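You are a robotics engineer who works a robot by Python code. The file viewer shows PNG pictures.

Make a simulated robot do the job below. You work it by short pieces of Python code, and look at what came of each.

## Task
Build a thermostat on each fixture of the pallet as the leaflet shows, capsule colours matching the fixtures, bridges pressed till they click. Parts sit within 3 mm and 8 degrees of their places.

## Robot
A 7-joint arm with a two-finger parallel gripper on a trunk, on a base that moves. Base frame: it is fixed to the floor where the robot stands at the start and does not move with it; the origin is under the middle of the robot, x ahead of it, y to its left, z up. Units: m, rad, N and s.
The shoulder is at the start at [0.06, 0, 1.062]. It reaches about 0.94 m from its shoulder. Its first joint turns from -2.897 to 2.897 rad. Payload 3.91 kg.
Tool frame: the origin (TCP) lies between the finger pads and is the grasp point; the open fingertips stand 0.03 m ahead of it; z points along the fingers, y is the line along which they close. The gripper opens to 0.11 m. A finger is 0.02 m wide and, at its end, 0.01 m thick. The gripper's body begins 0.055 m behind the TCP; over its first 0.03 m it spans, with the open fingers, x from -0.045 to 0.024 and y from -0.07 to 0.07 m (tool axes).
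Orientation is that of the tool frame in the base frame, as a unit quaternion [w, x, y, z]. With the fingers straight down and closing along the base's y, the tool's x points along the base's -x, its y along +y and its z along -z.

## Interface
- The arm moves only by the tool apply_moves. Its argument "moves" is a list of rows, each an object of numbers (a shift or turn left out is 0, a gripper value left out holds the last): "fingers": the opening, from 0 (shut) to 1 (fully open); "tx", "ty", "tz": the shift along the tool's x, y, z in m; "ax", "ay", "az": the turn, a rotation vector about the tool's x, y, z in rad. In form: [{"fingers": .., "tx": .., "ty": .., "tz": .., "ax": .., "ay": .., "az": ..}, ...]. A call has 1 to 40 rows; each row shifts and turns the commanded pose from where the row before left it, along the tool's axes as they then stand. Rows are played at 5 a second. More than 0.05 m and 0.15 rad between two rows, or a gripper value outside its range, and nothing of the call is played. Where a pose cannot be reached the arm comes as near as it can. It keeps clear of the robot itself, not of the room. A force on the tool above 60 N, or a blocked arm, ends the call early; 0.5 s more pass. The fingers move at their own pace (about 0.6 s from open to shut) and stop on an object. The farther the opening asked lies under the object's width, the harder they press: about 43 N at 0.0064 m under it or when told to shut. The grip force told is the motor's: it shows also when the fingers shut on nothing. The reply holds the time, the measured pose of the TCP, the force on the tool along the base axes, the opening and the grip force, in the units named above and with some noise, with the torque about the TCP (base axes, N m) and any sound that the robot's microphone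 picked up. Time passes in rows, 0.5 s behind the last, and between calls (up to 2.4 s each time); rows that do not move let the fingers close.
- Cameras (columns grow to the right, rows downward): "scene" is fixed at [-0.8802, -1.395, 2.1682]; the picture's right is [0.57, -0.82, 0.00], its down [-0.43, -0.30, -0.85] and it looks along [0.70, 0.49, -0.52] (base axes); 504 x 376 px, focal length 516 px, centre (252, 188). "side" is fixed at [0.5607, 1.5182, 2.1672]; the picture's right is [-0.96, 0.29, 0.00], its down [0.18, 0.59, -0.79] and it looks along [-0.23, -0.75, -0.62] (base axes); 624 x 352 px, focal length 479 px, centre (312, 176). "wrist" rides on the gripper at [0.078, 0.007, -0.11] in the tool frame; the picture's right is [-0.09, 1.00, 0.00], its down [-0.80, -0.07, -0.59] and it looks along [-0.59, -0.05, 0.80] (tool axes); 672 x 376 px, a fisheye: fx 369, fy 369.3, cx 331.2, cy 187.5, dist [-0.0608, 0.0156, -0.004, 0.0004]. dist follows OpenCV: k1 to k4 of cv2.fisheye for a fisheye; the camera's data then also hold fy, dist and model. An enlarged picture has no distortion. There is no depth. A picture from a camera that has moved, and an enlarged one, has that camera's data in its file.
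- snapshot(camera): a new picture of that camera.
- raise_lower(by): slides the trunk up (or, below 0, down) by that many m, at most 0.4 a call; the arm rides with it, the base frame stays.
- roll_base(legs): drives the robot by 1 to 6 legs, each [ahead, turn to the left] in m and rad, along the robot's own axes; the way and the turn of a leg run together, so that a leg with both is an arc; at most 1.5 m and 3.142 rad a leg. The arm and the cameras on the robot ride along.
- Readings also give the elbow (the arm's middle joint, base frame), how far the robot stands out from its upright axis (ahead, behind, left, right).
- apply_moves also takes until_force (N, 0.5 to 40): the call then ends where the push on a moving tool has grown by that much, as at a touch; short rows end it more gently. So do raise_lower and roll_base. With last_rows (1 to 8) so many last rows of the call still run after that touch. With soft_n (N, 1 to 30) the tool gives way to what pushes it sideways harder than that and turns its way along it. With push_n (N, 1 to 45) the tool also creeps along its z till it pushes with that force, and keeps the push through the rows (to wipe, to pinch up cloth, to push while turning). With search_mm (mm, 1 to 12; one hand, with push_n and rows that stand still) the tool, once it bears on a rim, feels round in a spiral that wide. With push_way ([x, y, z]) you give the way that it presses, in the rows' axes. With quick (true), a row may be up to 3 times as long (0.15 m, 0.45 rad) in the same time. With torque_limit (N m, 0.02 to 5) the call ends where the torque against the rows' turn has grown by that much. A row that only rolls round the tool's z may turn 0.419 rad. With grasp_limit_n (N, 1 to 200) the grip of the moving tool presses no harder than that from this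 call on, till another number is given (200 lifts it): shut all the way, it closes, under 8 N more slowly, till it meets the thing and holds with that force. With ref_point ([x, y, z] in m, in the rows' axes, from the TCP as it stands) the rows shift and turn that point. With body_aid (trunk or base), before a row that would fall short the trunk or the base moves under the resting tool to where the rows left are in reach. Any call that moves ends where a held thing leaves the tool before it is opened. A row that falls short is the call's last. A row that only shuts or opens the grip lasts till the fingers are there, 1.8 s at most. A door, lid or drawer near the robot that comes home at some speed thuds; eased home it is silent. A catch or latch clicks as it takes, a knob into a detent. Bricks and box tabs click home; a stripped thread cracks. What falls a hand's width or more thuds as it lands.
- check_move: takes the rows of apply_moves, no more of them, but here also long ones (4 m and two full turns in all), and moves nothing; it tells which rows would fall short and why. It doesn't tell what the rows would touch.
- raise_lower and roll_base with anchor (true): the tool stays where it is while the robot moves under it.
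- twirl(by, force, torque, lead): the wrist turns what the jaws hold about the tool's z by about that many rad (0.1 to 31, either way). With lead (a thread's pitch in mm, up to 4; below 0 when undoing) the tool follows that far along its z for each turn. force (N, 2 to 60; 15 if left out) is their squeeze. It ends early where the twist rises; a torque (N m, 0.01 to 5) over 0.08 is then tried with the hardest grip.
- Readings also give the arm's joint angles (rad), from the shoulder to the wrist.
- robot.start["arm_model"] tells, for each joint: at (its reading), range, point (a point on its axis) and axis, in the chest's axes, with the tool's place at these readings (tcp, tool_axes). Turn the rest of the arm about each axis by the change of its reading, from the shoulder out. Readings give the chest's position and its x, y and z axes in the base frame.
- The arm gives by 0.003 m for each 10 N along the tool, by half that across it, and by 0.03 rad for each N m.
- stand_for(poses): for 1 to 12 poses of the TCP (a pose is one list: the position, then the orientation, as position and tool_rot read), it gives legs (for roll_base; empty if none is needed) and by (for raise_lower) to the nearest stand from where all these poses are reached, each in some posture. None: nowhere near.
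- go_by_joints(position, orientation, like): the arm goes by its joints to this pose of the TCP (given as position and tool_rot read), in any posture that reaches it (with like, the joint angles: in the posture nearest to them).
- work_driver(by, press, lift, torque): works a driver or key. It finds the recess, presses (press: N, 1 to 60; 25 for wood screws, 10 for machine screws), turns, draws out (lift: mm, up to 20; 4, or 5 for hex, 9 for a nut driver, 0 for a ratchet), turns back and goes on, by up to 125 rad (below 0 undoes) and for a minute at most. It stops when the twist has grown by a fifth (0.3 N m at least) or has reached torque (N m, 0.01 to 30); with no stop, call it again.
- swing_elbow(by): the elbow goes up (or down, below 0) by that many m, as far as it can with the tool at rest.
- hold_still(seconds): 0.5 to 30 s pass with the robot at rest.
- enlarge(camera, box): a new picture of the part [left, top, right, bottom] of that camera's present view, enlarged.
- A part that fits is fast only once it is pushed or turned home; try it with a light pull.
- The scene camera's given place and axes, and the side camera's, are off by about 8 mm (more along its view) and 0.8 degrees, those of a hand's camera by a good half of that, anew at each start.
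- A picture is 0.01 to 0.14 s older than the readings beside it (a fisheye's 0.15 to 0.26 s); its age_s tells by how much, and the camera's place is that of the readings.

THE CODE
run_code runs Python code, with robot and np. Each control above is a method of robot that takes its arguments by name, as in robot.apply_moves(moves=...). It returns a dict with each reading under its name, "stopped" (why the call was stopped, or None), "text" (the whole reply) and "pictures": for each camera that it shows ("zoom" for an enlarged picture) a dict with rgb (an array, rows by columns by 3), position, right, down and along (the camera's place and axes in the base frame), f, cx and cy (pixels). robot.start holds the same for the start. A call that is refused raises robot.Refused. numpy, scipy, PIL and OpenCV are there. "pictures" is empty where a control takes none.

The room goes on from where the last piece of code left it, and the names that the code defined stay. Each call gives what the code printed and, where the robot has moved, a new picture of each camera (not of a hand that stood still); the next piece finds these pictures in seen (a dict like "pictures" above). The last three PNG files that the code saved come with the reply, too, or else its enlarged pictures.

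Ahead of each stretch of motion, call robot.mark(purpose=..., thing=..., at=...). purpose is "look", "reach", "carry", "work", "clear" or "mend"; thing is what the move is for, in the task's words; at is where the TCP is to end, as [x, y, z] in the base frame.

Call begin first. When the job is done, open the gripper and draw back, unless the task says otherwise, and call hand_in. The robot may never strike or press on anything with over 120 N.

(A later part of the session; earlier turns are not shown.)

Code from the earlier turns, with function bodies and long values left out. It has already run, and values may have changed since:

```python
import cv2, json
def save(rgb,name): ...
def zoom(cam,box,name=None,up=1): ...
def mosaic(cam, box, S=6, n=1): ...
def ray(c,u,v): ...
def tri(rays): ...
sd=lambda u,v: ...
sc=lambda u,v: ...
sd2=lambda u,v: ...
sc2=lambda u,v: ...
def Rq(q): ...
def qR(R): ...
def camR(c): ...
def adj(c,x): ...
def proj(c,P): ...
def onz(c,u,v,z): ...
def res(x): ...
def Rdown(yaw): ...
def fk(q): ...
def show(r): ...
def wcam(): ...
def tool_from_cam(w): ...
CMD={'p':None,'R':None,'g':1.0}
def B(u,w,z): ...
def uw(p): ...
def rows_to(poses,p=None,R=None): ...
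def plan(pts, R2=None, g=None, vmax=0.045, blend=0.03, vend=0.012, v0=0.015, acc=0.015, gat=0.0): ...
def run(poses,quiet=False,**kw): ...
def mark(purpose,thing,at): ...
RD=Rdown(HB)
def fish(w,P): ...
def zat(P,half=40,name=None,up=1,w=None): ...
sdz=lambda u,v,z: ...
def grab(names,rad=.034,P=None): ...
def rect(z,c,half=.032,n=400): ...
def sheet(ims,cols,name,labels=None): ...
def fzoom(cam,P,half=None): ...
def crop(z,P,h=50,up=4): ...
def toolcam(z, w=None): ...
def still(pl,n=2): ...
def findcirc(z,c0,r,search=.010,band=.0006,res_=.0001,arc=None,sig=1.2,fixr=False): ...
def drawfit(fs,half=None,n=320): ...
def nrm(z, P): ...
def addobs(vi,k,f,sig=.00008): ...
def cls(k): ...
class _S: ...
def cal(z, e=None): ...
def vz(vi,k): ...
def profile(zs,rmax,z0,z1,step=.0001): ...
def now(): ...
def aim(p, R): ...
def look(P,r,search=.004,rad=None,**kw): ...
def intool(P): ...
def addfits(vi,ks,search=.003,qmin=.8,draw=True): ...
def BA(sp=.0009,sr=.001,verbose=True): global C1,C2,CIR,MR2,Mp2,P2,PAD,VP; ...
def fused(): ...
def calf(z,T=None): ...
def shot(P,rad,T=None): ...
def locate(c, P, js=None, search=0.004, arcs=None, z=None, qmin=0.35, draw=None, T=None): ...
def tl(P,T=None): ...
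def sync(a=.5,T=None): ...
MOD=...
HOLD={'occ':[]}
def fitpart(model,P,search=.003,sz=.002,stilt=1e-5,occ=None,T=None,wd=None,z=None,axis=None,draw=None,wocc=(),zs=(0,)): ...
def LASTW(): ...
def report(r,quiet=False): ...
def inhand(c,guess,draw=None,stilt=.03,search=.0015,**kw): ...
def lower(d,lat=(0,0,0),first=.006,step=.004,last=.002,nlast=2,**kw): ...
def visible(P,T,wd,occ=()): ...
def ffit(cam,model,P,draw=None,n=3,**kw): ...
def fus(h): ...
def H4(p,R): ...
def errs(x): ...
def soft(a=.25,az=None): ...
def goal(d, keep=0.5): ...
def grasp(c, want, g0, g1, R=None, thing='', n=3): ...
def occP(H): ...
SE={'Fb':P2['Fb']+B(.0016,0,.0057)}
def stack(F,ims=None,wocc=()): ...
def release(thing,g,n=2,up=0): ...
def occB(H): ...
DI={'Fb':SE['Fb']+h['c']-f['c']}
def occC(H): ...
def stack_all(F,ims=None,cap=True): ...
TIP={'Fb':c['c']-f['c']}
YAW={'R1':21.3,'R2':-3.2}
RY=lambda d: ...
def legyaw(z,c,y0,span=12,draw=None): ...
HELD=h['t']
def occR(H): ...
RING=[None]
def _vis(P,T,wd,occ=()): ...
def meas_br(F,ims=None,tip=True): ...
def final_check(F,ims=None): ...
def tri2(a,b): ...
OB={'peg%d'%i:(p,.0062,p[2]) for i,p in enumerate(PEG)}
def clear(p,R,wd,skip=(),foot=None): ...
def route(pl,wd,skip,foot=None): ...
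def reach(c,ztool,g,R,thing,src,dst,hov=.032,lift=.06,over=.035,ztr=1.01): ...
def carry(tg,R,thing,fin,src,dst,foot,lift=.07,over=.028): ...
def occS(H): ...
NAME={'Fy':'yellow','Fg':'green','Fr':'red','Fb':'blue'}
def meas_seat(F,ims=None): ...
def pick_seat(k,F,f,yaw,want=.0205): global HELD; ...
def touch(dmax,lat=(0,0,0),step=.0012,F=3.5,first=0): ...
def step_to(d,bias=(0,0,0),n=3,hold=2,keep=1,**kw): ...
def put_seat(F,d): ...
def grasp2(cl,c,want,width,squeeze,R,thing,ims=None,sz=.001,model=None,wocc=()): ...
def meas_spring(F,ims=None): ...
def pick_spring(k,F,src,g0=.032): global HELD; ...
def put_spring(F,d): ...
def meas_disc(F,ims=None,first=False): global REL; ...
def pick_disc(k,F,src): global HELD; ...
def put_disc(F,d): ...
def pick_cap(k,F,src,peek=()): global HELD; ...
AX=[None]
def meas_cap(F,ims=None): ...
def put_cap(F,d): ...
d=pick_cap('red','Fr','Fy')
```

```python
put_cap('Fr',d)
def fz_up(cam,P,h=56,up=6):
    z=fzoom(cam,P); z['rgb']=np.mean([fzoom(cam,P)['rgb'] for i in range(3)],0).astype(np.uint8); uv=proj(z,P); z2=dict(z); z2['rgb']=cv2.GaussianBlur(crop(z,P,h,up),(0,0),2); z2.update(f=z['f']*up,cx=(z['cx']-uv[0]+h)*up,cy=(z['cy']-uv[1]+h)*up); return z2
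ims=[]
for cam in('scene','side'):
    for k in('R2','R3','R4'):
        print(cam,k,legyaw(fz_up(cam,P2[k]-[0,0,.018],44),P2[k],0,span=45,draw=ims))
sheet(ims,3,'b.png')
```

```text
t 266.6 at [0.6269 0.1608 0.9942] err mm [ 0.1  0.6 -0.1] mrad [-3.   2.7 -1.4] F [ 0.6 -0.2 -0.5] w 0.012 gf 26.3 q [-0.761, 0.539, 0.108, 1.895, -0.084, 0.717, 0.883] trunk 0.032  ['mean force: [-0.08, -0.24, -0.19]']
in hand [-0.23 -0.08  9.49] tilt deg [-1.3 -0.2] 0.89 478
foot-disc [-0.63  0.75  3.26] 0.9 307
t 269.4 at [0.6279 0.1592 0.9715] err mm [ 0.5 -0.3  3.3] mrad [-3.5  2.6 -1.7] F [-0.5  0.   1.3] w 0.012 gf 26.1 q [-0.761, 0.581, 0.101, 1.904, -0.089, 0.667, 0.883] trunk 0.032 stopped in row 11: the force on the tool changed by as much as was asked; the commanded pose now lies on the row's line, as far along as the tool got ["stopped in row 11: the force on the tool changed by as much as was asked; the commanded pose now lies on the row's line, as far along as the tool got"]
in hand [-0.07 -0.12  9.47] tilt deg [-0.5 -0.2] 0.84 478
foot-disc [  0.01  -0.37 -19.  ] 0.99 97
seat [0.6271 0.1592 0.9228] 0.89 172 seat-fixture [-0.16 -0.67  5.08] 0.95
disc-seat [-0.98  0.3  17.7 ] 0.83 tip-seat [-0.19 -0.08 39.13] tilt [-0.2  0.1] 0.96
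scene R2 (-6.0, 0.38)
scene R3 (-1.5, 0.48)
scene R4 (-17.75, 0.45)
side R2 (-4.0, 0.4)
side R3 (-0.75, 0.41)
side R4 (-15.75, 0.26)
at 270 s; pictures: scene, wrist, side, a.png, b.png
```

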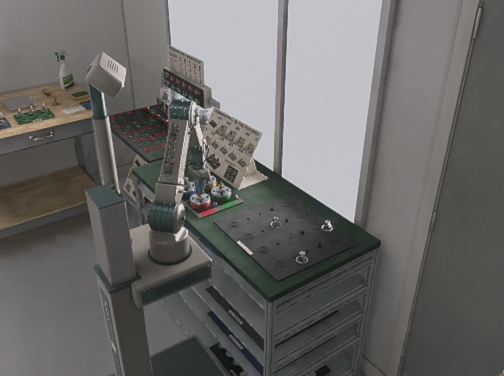

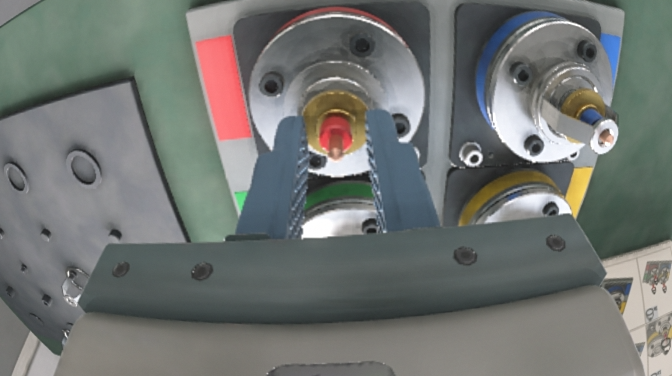

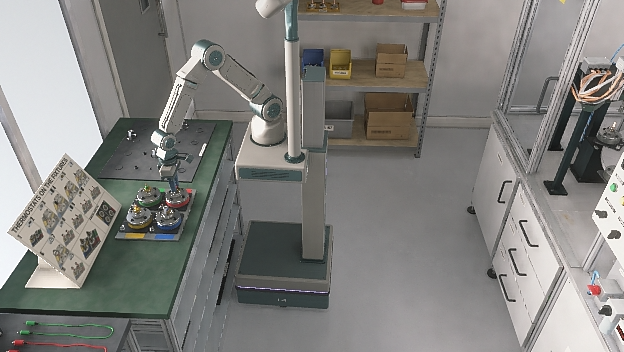

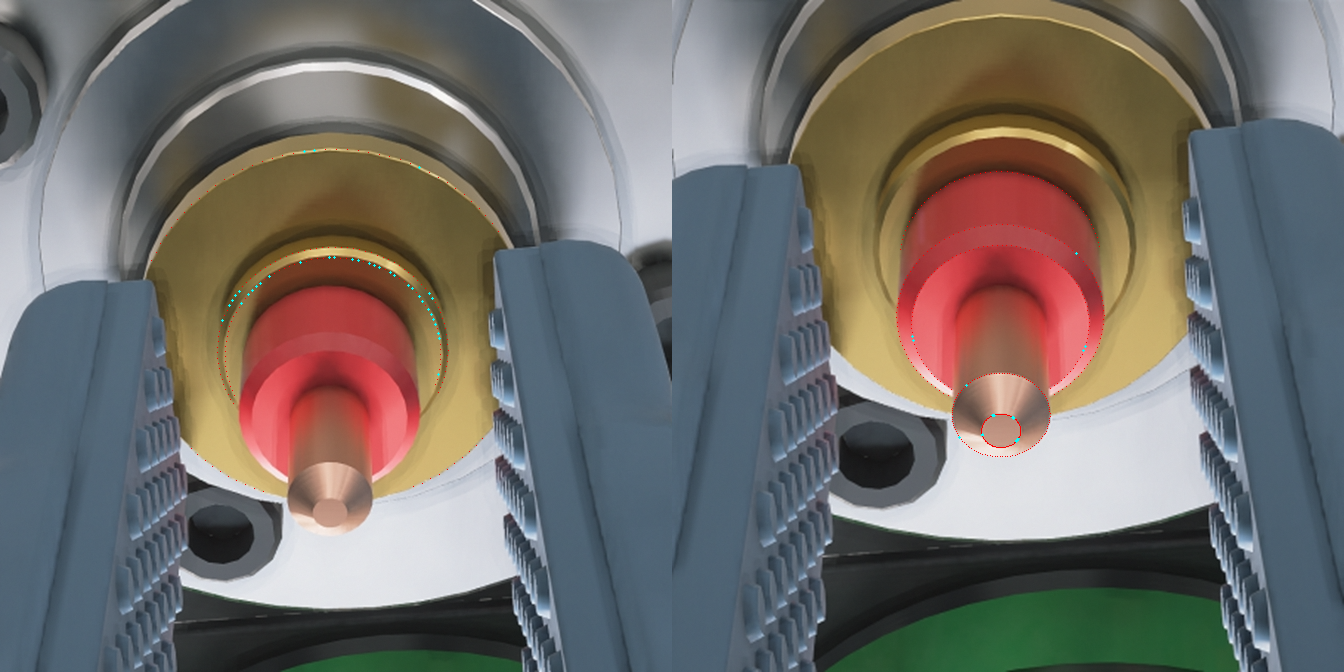

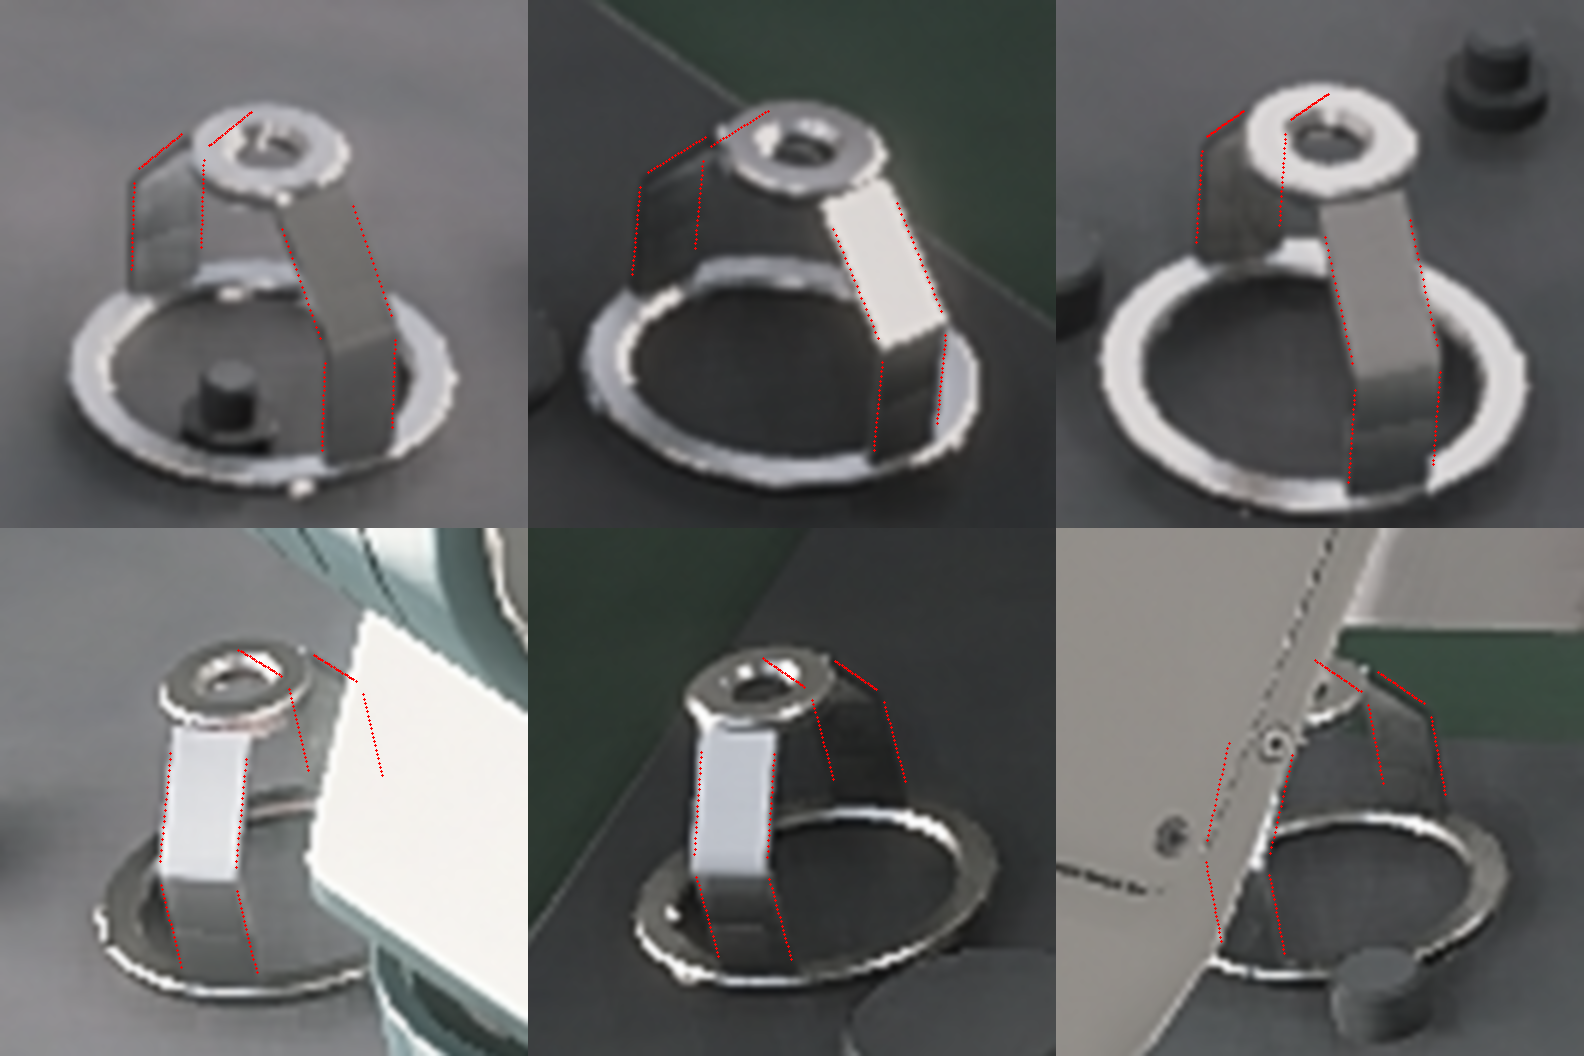

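```python
YAW.update(R2=-4,R3=-1,R4=-17)
def pick_bridge(k,F,src,drop=()):
    global HELD
    th_='bridge for the %s fixture'%NAME[F]; print(clear(P2[k]+[0,0,-.0003],RY(YAW[k]),.058,[k]))
    r=reach(P2[k],-.0003,.058,RY(YAW[k]),th_,src,k,hov=.045,lift=.07,ztr=1.03)
    ims=[]; f=fitpart(MOD['R'],P2[k],sz=.001); y=legyaw(f['z'],f['c'],YAW[k],span=7); print(uw(f['c']),f['q'],uw(f['c']-P2[k])*1e3,y); assert f['q']>.55 and np.linalg.norm(f['c']-P2[k])<.003
    g=grasp2('R',f['c'],np.array([0,0,-.0003]),.044,.009,RY(y[0]-.3),th_,None)
    h=inhand('R',g,ims); HELD=h['t']; assert h['q']>.55 and np.abs(h['tax'][:2]).max()<.04
    HOLD['occ']=occR(HELD); RING[0]=HELD; OB.pop(k); soft()
    for a in drop: OB.pop(a)
    tg=SE[F]+[0,0,.040+.006+.0365]-RD@HELD
    r=carry(tg,RD,th_,tg-[0,0,.049],k,F,(.037,.0235),lift=.08,over=.025)
    out=meas_br(F,ims); print('yaw',legyaw(out[0]['z'],out[0]['c'],0)); sheet([ims[1],ims[3]],2,'a.png'); return out
out=pick_bridge('R3','Fy','Fr')
```

```text
[(101.3, 'yellow'), (133.3, 'green')]
route clearance (38.0, 'Fg')
t 274.6 at [ 0.9837 -0.311   0.9493] err mm [-0.1  0.2  1.9] mrad [-3.9  0.6  0.3] F [-0.3 -0.1 -0.2] w 0.0579 gf 0.0 q [0.148, 1.148, 0.026, 0.817, -0.031, 1.176, -0.143] trunk 0.032  ['mean force: [0.26, -0.01, -0.3]']
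[ 0.9841 -0.311   0.9031] 0.74 [0.3411 0.2904 0.4254] (-1.0, 0.6)
t 275.9 at [ 0.984  -0.3117  0.9039] err mm [-0.2 -0.6  1.9] mrad [-4.7  2.2  5. ] F [ 0.1 -0.2  0.4] w 0.0579 gf 0.2 q [0.148, 1.218, 0.024, 0.806, -0.031, 1.119, -0.143] trunk 0.032  ['mean force: [0.17, -0.52, 0.0]']
before closing [0.94 0.32 0.63] 0.76
t 277.4 at [ 0.9836 -0.3114  0.9027] err mm [-0.2 -0.6  1. ] mrad [-5.2  2.4 -4. ] F [ 1.1 -0.9 -0.2] w 0.0432 gf 35.0 q [0.147, 1.216, 0.023, 0.812, -0.03, 1.115, -0.134] trunk 0.032  ['mean force: [0.22, -0.25, 0.58]']
in hand [ 0.91 -0.04 -0.22] tilt deg [ 0.4 -0.2] 0.79 721
route clearance (27.2, 'Fg')
t 282.3 at [0.7423 0.2872 1.0057] err mm [-0.6 -0.2  0.7] mrad [ 4.2 -1.4 -3.2] F [ 0.8 -0.1 -0.1] w 0.0432 gf 35.3 q [-0.822, 0.915, 0.056, 1.124, -0.047, 1.1, 0.845] trunk 0.032  ['mean force: [0.04, 0.28, -0.35]']
in hand [1.03 0.14 1.3 ] tilt deg [-0.2  0.3] 0.73 718
ring-seat [-0.12  0.28 43.93] 0.87 201 top-seat [-0.03  0.35 80.43]
top-tip [-0.5   0.36 41.58] tip-seat [ 0.47 -0.01 38.85] 0.92 462
yaw (0.0, 0.45)
at 282 s; pictures: scene, wrist, side, a.png
```

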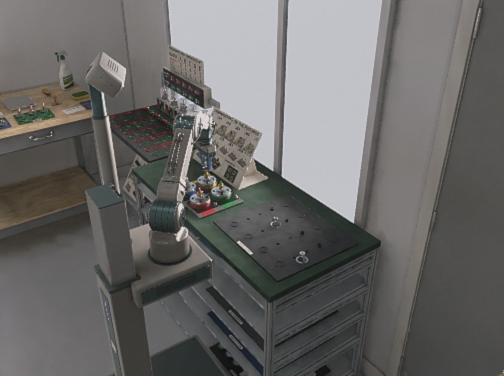

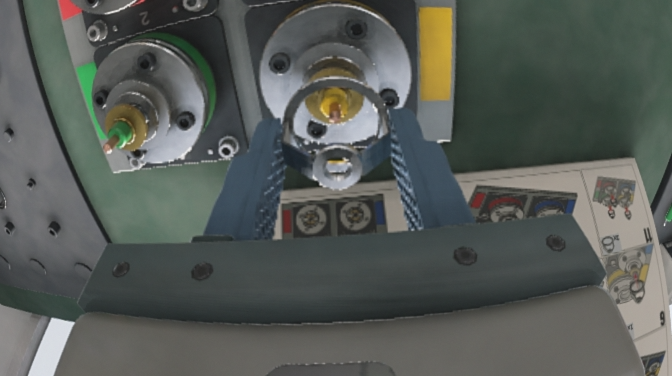

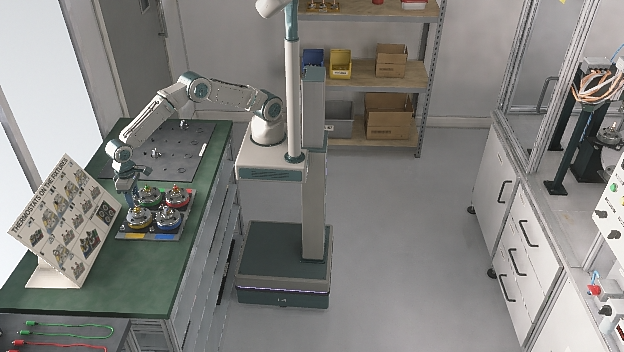

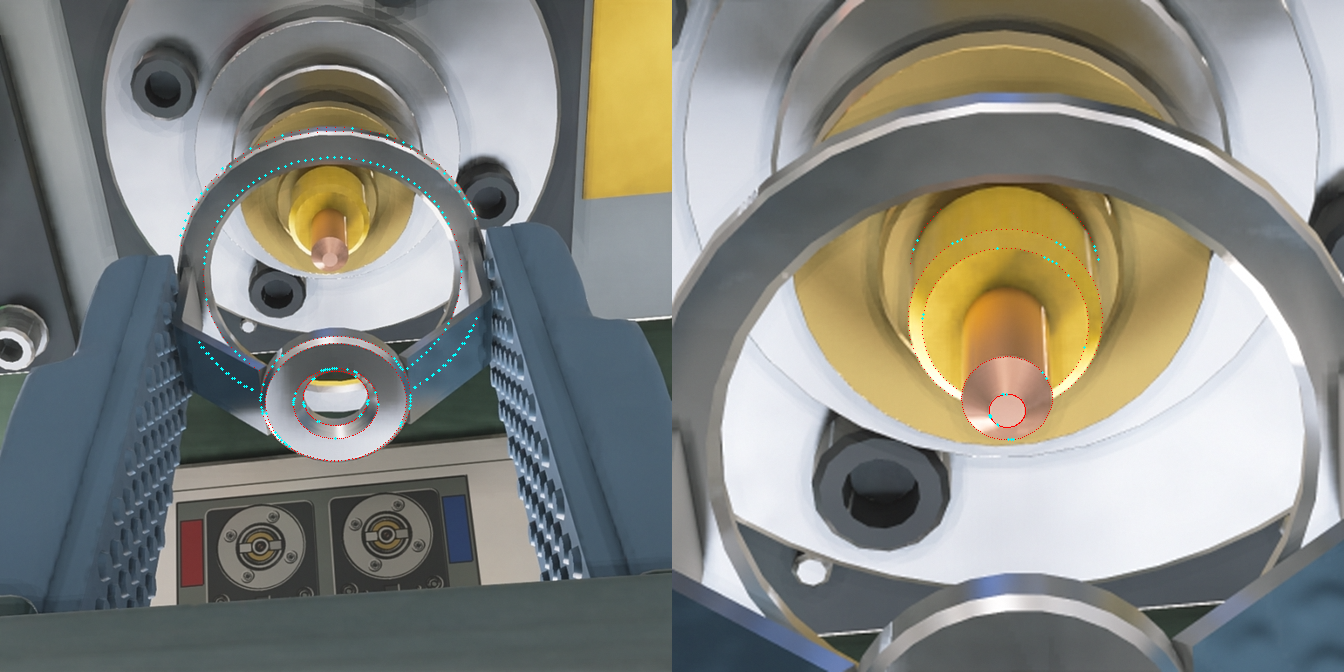

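```python
_inh=inhand
def inhand(c,guess,draw=None,stilt=.03,search=.0015,**kw):
    if c!='R': return _inh(c,guess,draw,stilt,search,**kw)
    T=fused(); P=T[0]+T[1]@guess; z=shot(P-[0,0,.015],.042,T); best=None
    for tx in(-1.6,-.8,0,.8,1.6):
        dr=[]; f=fitpart(MOD[c],P,search,stilt=stilt,occ=[],T=T,draw=dr,z=z,axis=T[1]@np.array([np.radians(tx),0,-1.]),zs=(-.001,0,.001))
        if f and (best is None or f['q']>best[0]['q']): best=(f,dr)
    f,dr=best
    if draw is not None: draw.extend(dr)
    f['t']=T[1].T@(f['c']-T[0]); f['tax']=T[1].T@f['ax']; print('in hand',np.round(f['t']*1e3,2),'tilt deg',np.round(np.degrees(f['tax'][:2]),1),f['q'],f['n']); return f
ims=[]; out=meas_br('Fy',ims); HELD=out[0]['t']; RING[0]=HELD; HOLD['occ']=occR(HELD); sheet(ims[:1],1,'a.png')
```

```text
in hand [0.64 0.12 1.9 ] tilt deg [0.4 0.3] 0.8 718
ring-seat [ 0.66  0.27 43.32] 0.88 201 top-seat [ 0.36  0.32 79.81]
top-tip [-0.13  0.33 41.02] tip-seat [ 0.49 -0.01 38.8 ] 0.91 462
at 282 s; pictures: a.png
```

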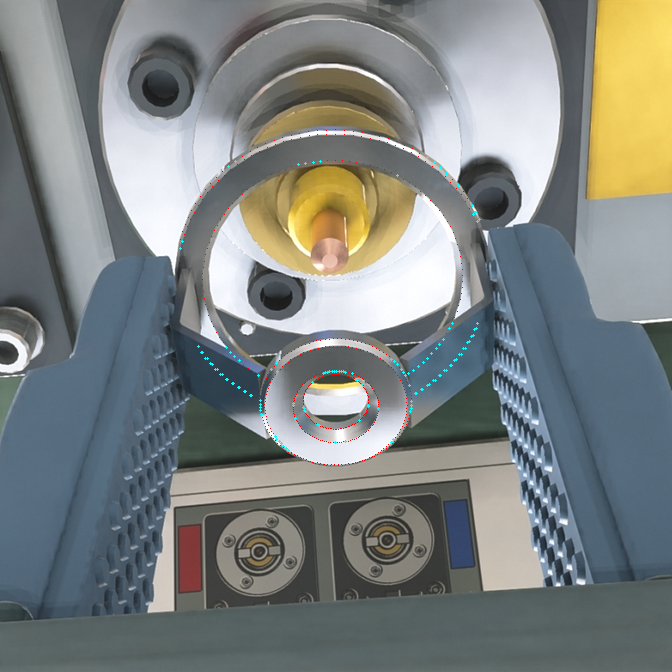

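```python
def press_bridge(F,out):
    global HELD
    h,f,c,foot=out
    soft(); d=((c['c']-h['c'])*.5+(f['c']-foot)*.5)*.7; d[2]=c['c'][2]-h['c'][2]+.007
    r=step_to(d,until_force=4,n=7,keep=.85); assert not r['stopped']
    ims=[]; h,f,c,foot=meas_br(F,ims,tip=False); HELD=h['t']; RING[0]=HELD; HOLD['occ']=occR(HELD)
    d=f['c']-foot; assert np.hypot(*d[:2])<.0018
    mark('work','bridge on the %s fixture: press till it clicks'%NAME[F],CMD['p']+[0,0,d[2]-.0027])
    p0=CMD['p']+np.r_[d[:2]*.6,0]+[0,0,d[2]-.0027]; R=CMD['R']
    r=run([(p0+[0,0,a],R,None) for a in(.0105,.0078,.0053,.0033,.0018,.0006,-.0006,-.0018,-.003,-.0042)],until_force=8)
    if r['stopped'] or fused()[0][2]-CMD['p'][2]>.002: CMD['p'][2]=fused()[0][2]-.001
    h,f,c,foot=meas_br(F,ims,tip=False); sheet(ims[-2:],2,'a.png'); return 'snap' in r['text'] or 'click' in r['text']
ok=press_bridge('Fy',out); print(ok)
```

```text
t 284.5 at [0.743  0.2863 0.9708] err mm [ 0.5 -0.9 -0.3] mrad [ 3.  -2.5 -1.5] F [ 0.3 -0.8  0.4] w 0.0432 gf 35.2 q [-0.822, 0.955, 0.052, 1.148, -0.049, 1.035, 0.845] trunk 0.032  ['mean force: [0.05, -0.13, -0.12]']
in hand [0.73 0.14 1.69] tilt deg [0.5 0.3] 0.78 728
ring-seat [-0.05 -1.29  9.67] 0.83 75 top-seat [-0.47 -1.2  46.17]
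t 287.4 at [0.7425 0.2876 0.9593] err mm [-0.1 -0.3  4.7] mrad [ 2.2 -0.2 -1.1] F [0.3 0.1 0.7] w 0.0432 gf 35.0 q [-0.824, 0.974, 0.052, 1.15, -0.049, 1.018, 0.846] trunk 0.032 stopped in row 10: the force on the tool changed by as much as was asked; the commanded pose now lies on the row's line, as far along as the tool got ['heard: snap', "stopped in row 10: the force on the tool changed by as much as was asked; the commanded pose now lies on the row's line, as far along as the tool got"]
in hand [0.7  0.15 1.67] tilt deg [0.5 0.3] 0.77 726
ring-seat [-0.38  0.02 -2.02] 0.72 138 top-seat [-0.73  0.11 34.48]
True
at 287 s; pictures: scene, wrist, side, a.png
```

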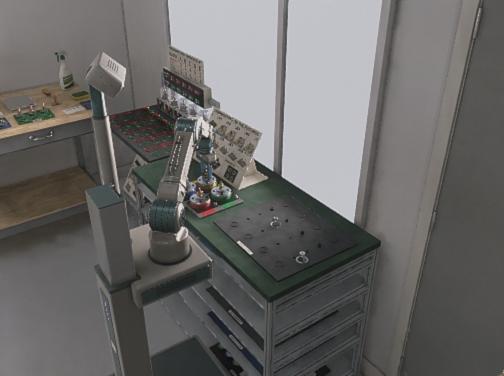

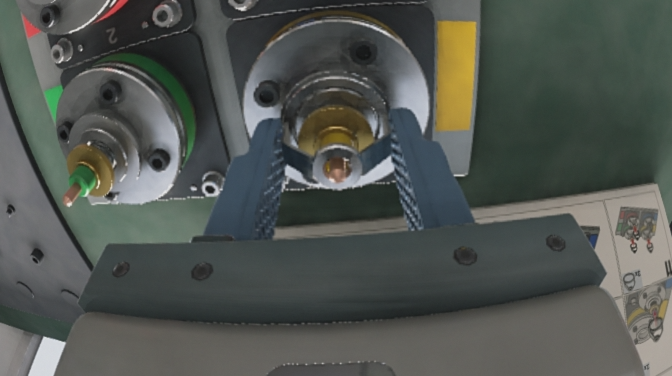

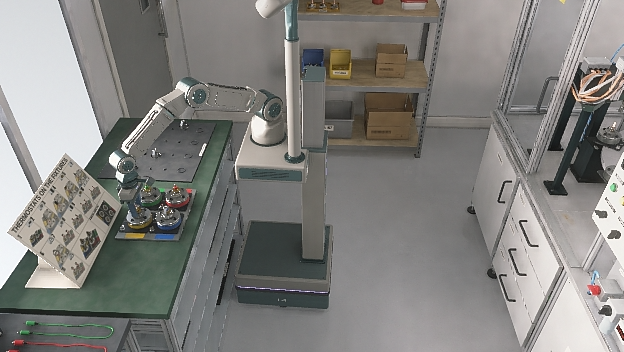

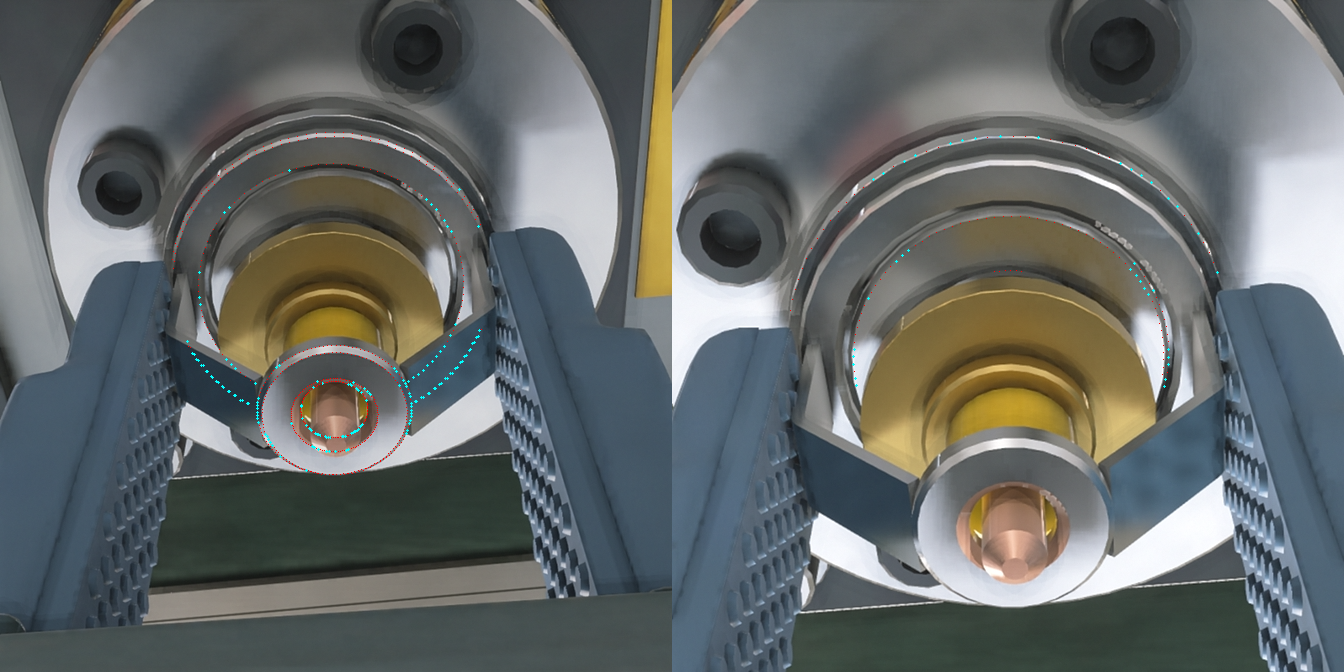

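```python
def pull_check(F):
    def disc_in_tool(g):
        T=fused(); f=fitpart(MOD['B'][2:],T[0]+T[1]@g,search=.002,sz=.0001,wocc=[(T[0]+T[1]@g,0,.0095,.0069)]); return tl(f['c']),f['q']
    g=HELD+[0,0,.0165]; a,qa=disc_in_tool(g); z0=fused()[0][2]
    mark('work','bridge on the %s fixture: light pull to check the click'%NAME[F],CMD['p']+[0,0,.003])
    p0=CMD['p'].copy(); R=CMD['R']
    r=run([(p0+[0,0,x],R,None) for x in(.001,.002,.0032,.0032,.0032)],until_force=6)
    b,qb=disc_in_tool(g); ims=[]; h=inhand('R',HELD,ims); up=fused()[0][2]-z0
    f2=fitpart(MOD['F'][4:],P2[F],sz=.001,wocc=[(P2[F],0,.009,.026)]); e=h['c']-h['ax']*.02-f2['c']
    print('rose mm',round(up*1e3,1),'disc shift in the hand mm',np.round((b-a)*1e3,2),qa,qb,'bridge-fixture',np.round(uw(e)*1e3,2))
    assert up>.0015 and np.linalg.norm(b-a)<.0005
    mark('work','%s thermostat: press home again'%NAME[F],CMD['p']-[0,0,.003])
    r=touch(.0056,-e*.6,step=.0014,F=6)
    r=release('bridge on the %s fixture'%NAME[F],.058)
    final_check(F,ims); sheet(ims,2,'a.png'); soft(.25,.6)
pull_check('Fy')
```

```text
t 288.6 at [0.7425 0.2872 0.9609] err mm [-0.1 -0.7 -0.6] mrad [ 1.8 -0.5 -1.1] F [-0.1 -0.6 -1.5] w 0.0432 gf 34.8 q [-0.824, 0.972, 0.052, 1.147, -0.049, 1.021, 0.845] trunk 0.032  ['mean force: [0.14, -0.42, -1.04]']
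in hand [0.71 0.15 1.7 ] tilt deg [0.5 0.4] 0.79 726
rose mm 1.6 disc shift in the hand mm [ 0.02 -0.01 -0.  ] 0.88 0.87 bridge-fixture [-0.06 -0.22 21.26]
t 290.1 at [0.7428 0.2873 0.959 ] err mm [ 0.2 -0.7  3.1] mrad [ 2.1 -0.  -0.9] F [ 0.3 -0.6  1.7] w 0.0432 gf 35.1 q [-0.824, 0.974, 0.052, 1.15, -0.049, 1.018, 0.845] trunk 0.032 stopped in row 4: the force on the tool changed by as much as was asked; the commanded pose now lies on the row's line, as far along as the tool got ["stopped in row 4: the force on the tool changed by as much as was asked; the commanded pose now lies on the row's line, as far along as the tool got"]
Fy bridge top-fixture [ 0.27 -0.83 39.58] tilt [-0.3  0. ] 0.77 yaw (0.0, 0.62) tip-bridge [0.76 0.   5.06]
at 291 s; pictures: scene, wrist, side, a.png
```

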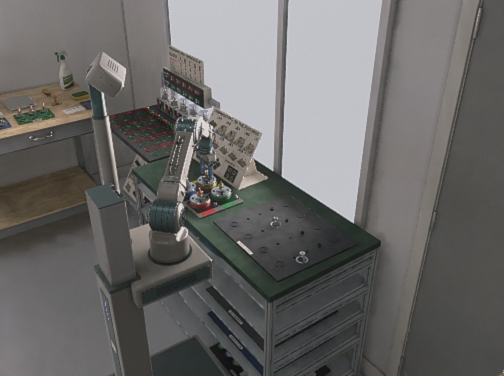

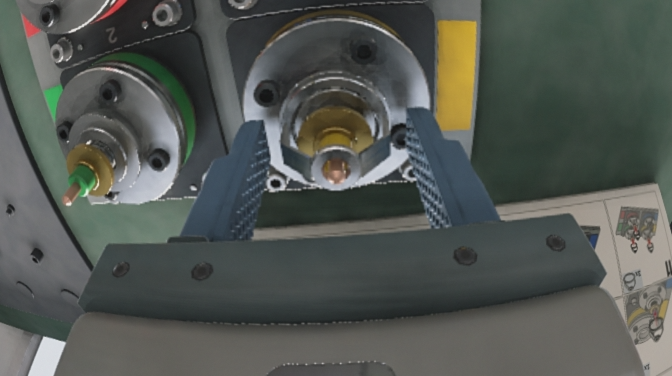

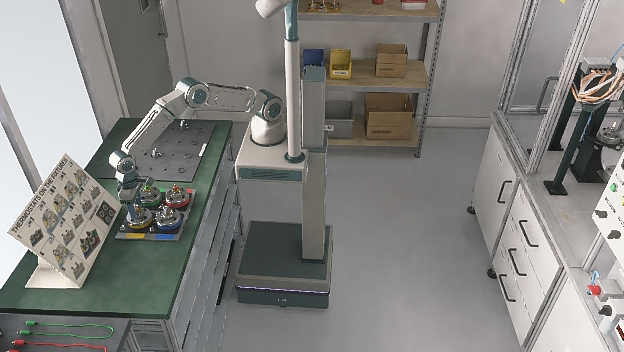

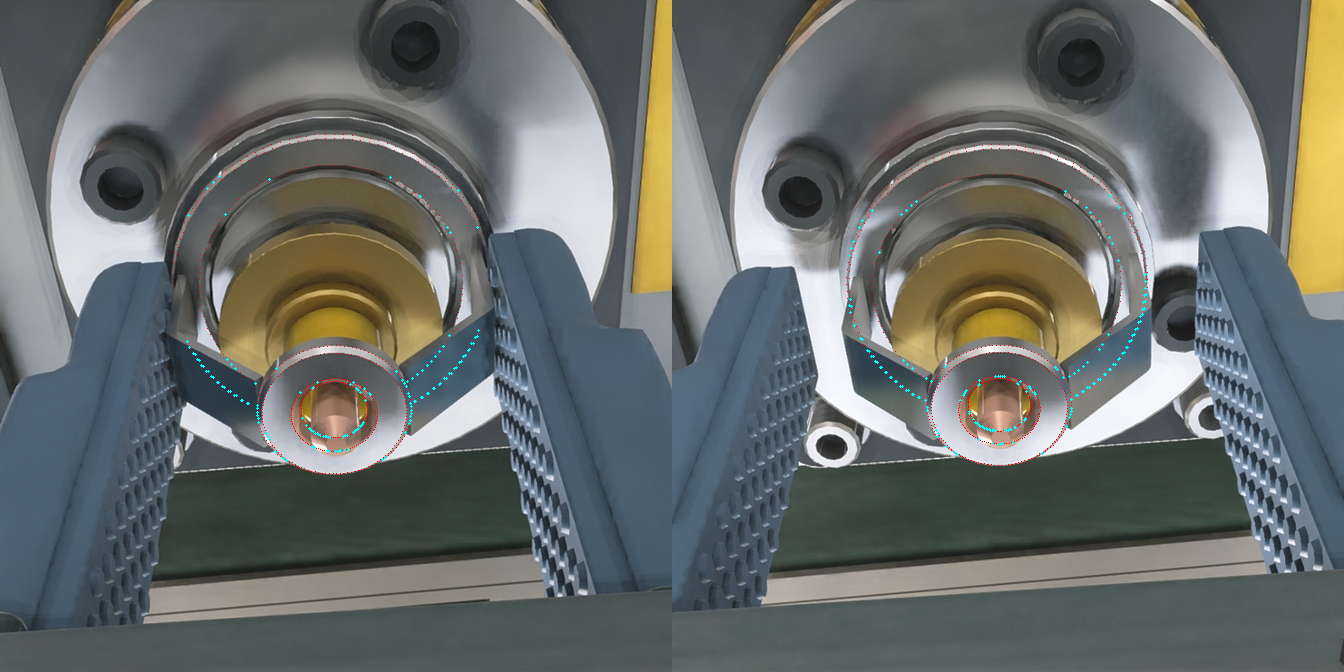

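```python
out=pick_bridge('R4','Fg','Fy',drop=['G4'])
```

```text
[(6.2, 'G4'), (23.4, 'peg3')]
route clearance (25.2, 'Fg')
t 295.7 at [ 0.7548 -0.4172  0.9496] err mm [ 1.  -0.5  2.2] mrad [-0.1  2.1  3.6] F [0.1 0.3 0.4] w 0.0583 gf 0.0 q [0.363, 0.677, -0.082, 1.796, 0.082, 0.674, -0.234] trunk 0.032  ['mean force: [0.14, -0.07, -0.22]']
[ 0.7539 -0.416   0.9024] 0.78 [ 0.0667  0.7167 -0.2365] (-17.75, 0.53)
t 297.3 at [ 0.7533 -0.4165  0.9035] err mm [-0.2 -0.6  2.2] mrad [-0.   1.4  4.4] F [-0.7  0.7  0.8] w 0.0583 gf 0.0 q [0.365, 0.764, -0.077, 1.803, 0.096, 0.579, -0.225] trunk 0.032  ['mean force: [-0.03, -0.01, 0.1]']
before closing [-0.17 -0.09  0.42] 0.76
t 298.9 at [ 0.7535 -0.4166  0.9029] err mm [-0.1 -0.7  1.9] mrad [-0.1  1.5  4.6] F [-0.1  0.5  0.4] w 0.0436 gf 34.7 q [0.365, 0.766, -0.077, 1.801, 0.096, 0.579, -0.225] trunk 0.032  ['mean force: [-0.39, 0.13, -0.38]']
in hand [-0.2   0.04 -1.23] tilt deg [0.3 0. ] 0.81 723
route clearance (24.5, 'peg3')
t 303.4 at [0.7436 0.1599 1.0043] err mm [0.5 0.  0. ] mrad [-1.8 -4.7 -6.5] F [ 0.1 -0.1 -0.4] w 0.0436 gf 34.4 q [-0.649, 0.696, 0.07, 1.555, -0.063, 0.89, 0.714] trunk 0.032  ['mean force: [0.0, 0.16, -0.37]']
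in hand [-0.31 -0.01 -1.01] tilt deg [0.2 0. ] 0.79 721
ring-seat [ 1.36 -0.14 45.6 ] 0.85 210 top-seat [ 1.07 -0.07 82.1 ]
top-tip [ 0.99 -0.32 42.96] tip-seat [ 0.08  0.25 39.14] 0.91 445
yaw (0.0, 0.39)
at 303 s; pictures: scene, wrist, side, a.png
```

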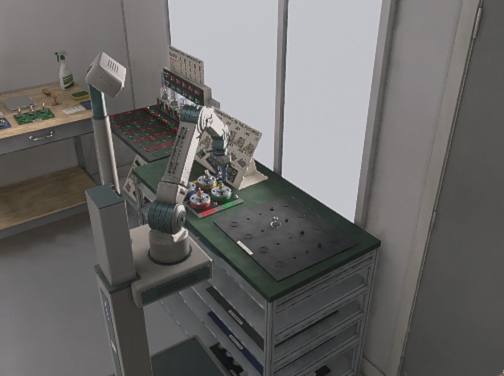

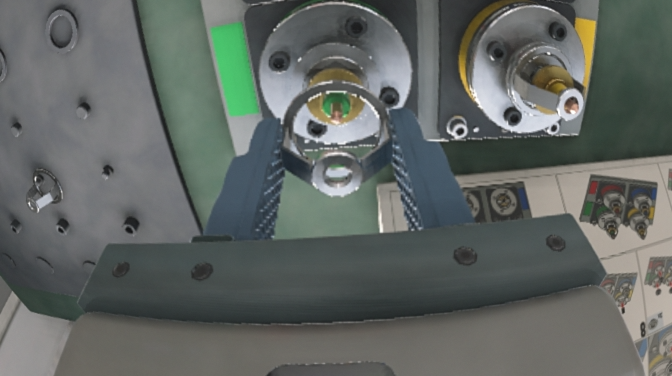

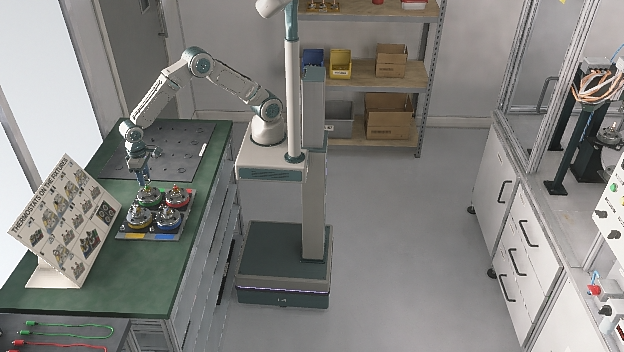

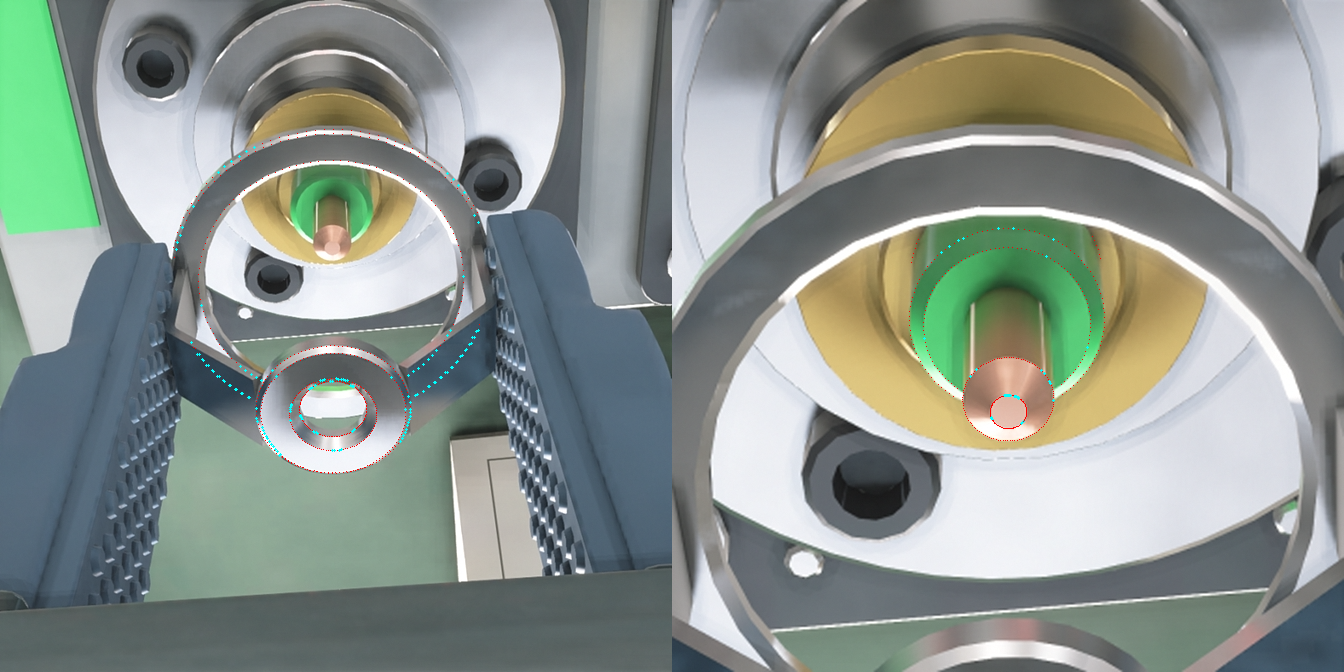

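```python
ok=press_bridge('Fg',out); print('snap',ok)
if ok: pull_check('Fg')
```

```text
t 305.6 at [0.7427 0.1608 0.9689] err mm [0.2 0.8 0.7] mrad [-0.1 -3.5 -3.6] F [-0.7  0.4  0.4] w 0.0436 gf 34.3 q [-0.654, 0.749, 0.066, 1.573, -0.066, 0.819, 0.717] trunk 0.032  ['mean force: [0.1, -0.35, -0.39]']
in hand [-0.26  0.01 -1.1 ] tilt deg [ 0.3 -0. ] 0.84 721
ring-seat [ 0.34  0.41 10.59] 0.87 77 top-seat [ 0.01  0.41 47.09]
t 308.4 at [0.743  0.1597 0.9566] err mm [ 0.7 -0.   5.8] mrad [-0.1 -3.8 -3.9] F [0.2 0.8 1.3] w 0.0436 gf 34.0 q [-0.654, 0.77, 0.065, 1.578, -0.068, 0.792, 0.717] trunk 0.032 stopped in row 10: the force on the tool changed by as much as was asked; the commanded pose now lies on the row's line, as far along as the tool got ['heard: snap', "stopped in row 10: the force on the tool changed by as much as was asked; the commanded pose now lies on the row's line, as far along as the tool got"]
in hand [-0.21 -0.01 -1.16] tilt deg [ 0.3 -0. ] 0.79 721
ring-seat [-0.46  0.04 -2.16] 0.78 116 top-seat [-0.83  0.05 34.33]
snap True
t 309.6 at [0.7426 0.1602 0.9581] err mm [ 0.3  0.4 -0.7] mrad [-0.8 -4.8 -4.8] F [-0.7  0.4 -1.4] w 0.0436 gf 34.1 q [-0.654, 0.766, 0.065, 1.578, -0.068, 0.796, 0.719] trunk 0.032  ['mean force: [-0.05, -0.05, -1.42]']
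in hand [-0.26 -0.02 -1.09] tilt deg [0.3 0. ] 0.77 721
rose mm 1.5 disc shift in the hand mm [-0.02  0.03 -0.  ] 0.85 0.87 bridge-fixture [ 0.83 -0.13 20.92]
Traceback (most recent call last):
  File "code78", line 3, in <module>
    if ok: pull_check('Fg')
           ~~~~~~~~~~^^^^^^
  File "code76", line 12, in pull_check
    assert up>.0015 and np.linalg.norm(b-a)<.0005
           ^^^^^^^^^^^^^^^^^^^^^^^^^^^^^^^^^^^^^^
AssertionError
at 310 s; pictures: scene, wrist, side, a.png
```

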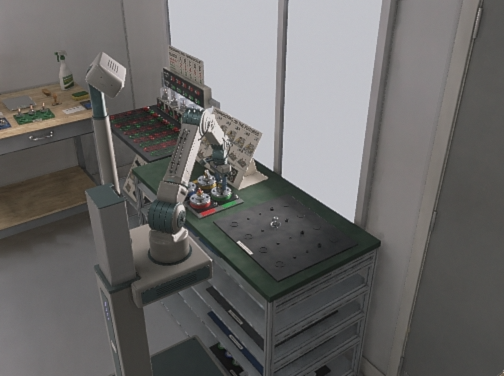

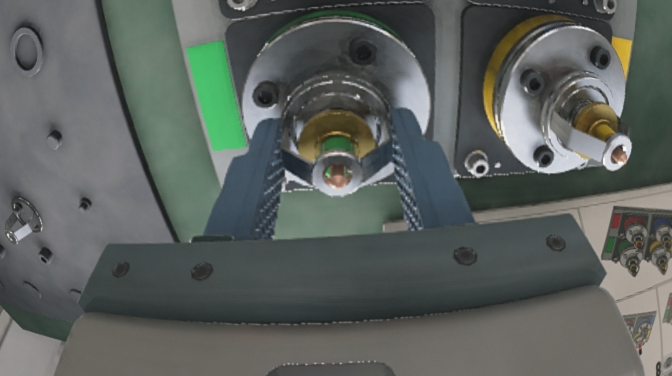

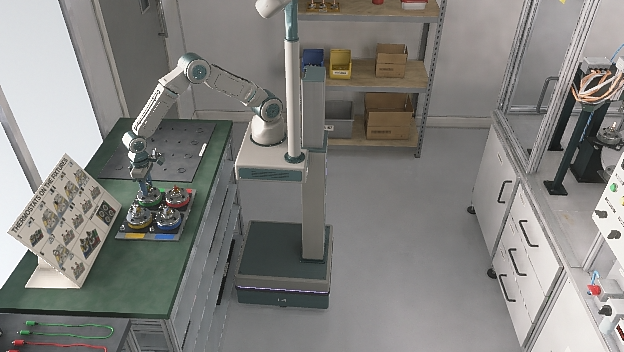

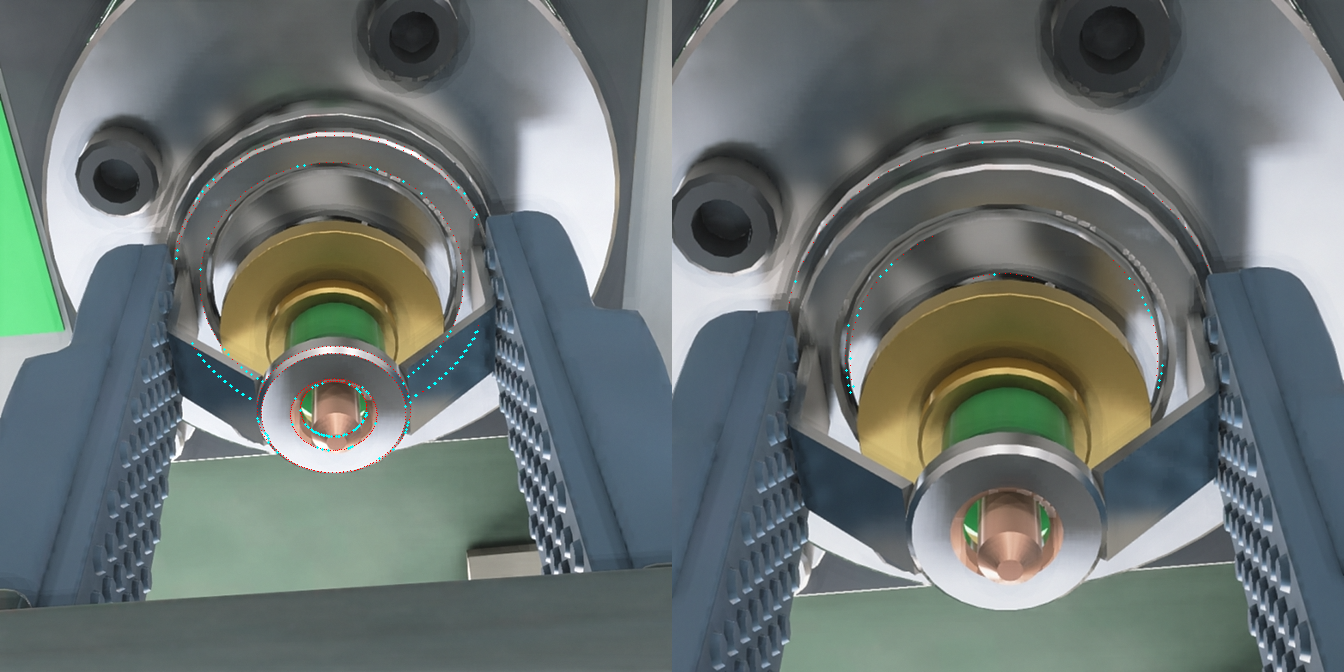

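```python
def set_back(F,e):
    mark('work','%s thermostat: press home again'%NAME[F],CMD['p']-[0,0,.002])
    r=touch(.005,-e*.6,step=.00125,F=6)
    r=release('bridge on the %s fixture'%NAME[F],.058)
    ims=[]; final_check(F,ims); sheet(ims,1,'b.png'); soft(.25,.6)
set_back('Fg',B(.00083,-.00013,0))
out=pick_bridge('R2','Fr','Fg',drop=['peg1'])
```

```text
t 310.6 at [0.7424 0.1612 0.9563] err mm [0.5 1.4 2.5] mrad [ 0.3 -3.3 -5.4] F [-0.9 -0.5  4.7] w 0.0436 gf 34.3 q [-0.656, 0.771, 0.065, 1.576, -0.068, 0.794, 0.721] trunk 0.032  []
Fg bridge top-fixture [ 0.58  0.89 39.53] tilt [-0.2 -0.1] 0.73 yaw (-0.5, 0.58) tip-bridge [0.39 0.25 5.07]
[(15.4, 'peg1'), (42.5, 'green')]
route clearance (42.5, 'green')
t 315.4 at [ 0.8199 -0.1613  0.9462] err mm [ 0.1  0.3 -1.1] mrad [-2.3  4.8  3.6] F [0.  0.2 0.8] w 0.0586 gf 0.1 q [-0.073, 0.707, 0.021, 1.744, -0.024, 0.696, 0.14] trunk 0.032  ['mean force: [-0.04, 0.06, 0.04]']
[ 0.819  -0.1623  0.9031] 0.76 [-0.7781 -0.6982  0.4152] (-3.75, 0.45)
t 316.7 at [ 0.8192 -0.1627  0.9016] err mm [ 0.3 -0.4 -1.5] mrad [-2.   5.5  4.7] F [-0.5 -0.2  0.5] w 0.0586 gf 0.0 q [-0.073, 0.791, 0.019, 1.745, -0.026, 0.611, 0.138] trunk 0.032  ['mean force: [-0.15, 0.13, -0.16]']
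before closing [ 0.    0.87 -1.4 ] 0.76
t 317.8 at [ 0.8192 -0.1631  0.9025] err mm [ 0.2 -1.4 -1.5] mrad [-2.2  5.3  4.1] F [-0.1 -0.4  1.1] w 0.0435 gf 34.4 q [-0.073, 0.789, 0.019, 1.745, -0.026, 0.613, 0.138] trunk 0.032  ['mean force: [0.37, 0.17, 0.15]']
in hand [ 0.2  -0.02 -1.94] tilt deg [ 0.5 -0. ] 0.8 720
route clearance (24.1, 'green')
t 321.5 at [0.6272 0.1601 1.0026] err mm [-0.3  0.8 -0.8] mrad [ 1.1 -2.4  1.1] F [ 0.1 -0.6  0.6] w 0.0435 gf 34.1 q [-0.763, 0.52, 0.105, 1.897, -0.08, 0.726, 0.878] trunk 0.032  ['mean force: [0.18, -0.19, -0.65]']
in hand [ 0.22 -0.02 -2.02] tilt deg [ 0.5 -0.1] 0.82 718
ring-seat [-0.36  0.96 45.35] 0.87 202 top-seat [-0.78  0.88 81.85]
top-tip [-0.68  0.94 42.86] tip-seat [-0.1  -0.06 38.99] 0.93 463
yaw (0.0, 0.4)
at 322 s; pictures: scene, wrist, side, b.png, a.png
```

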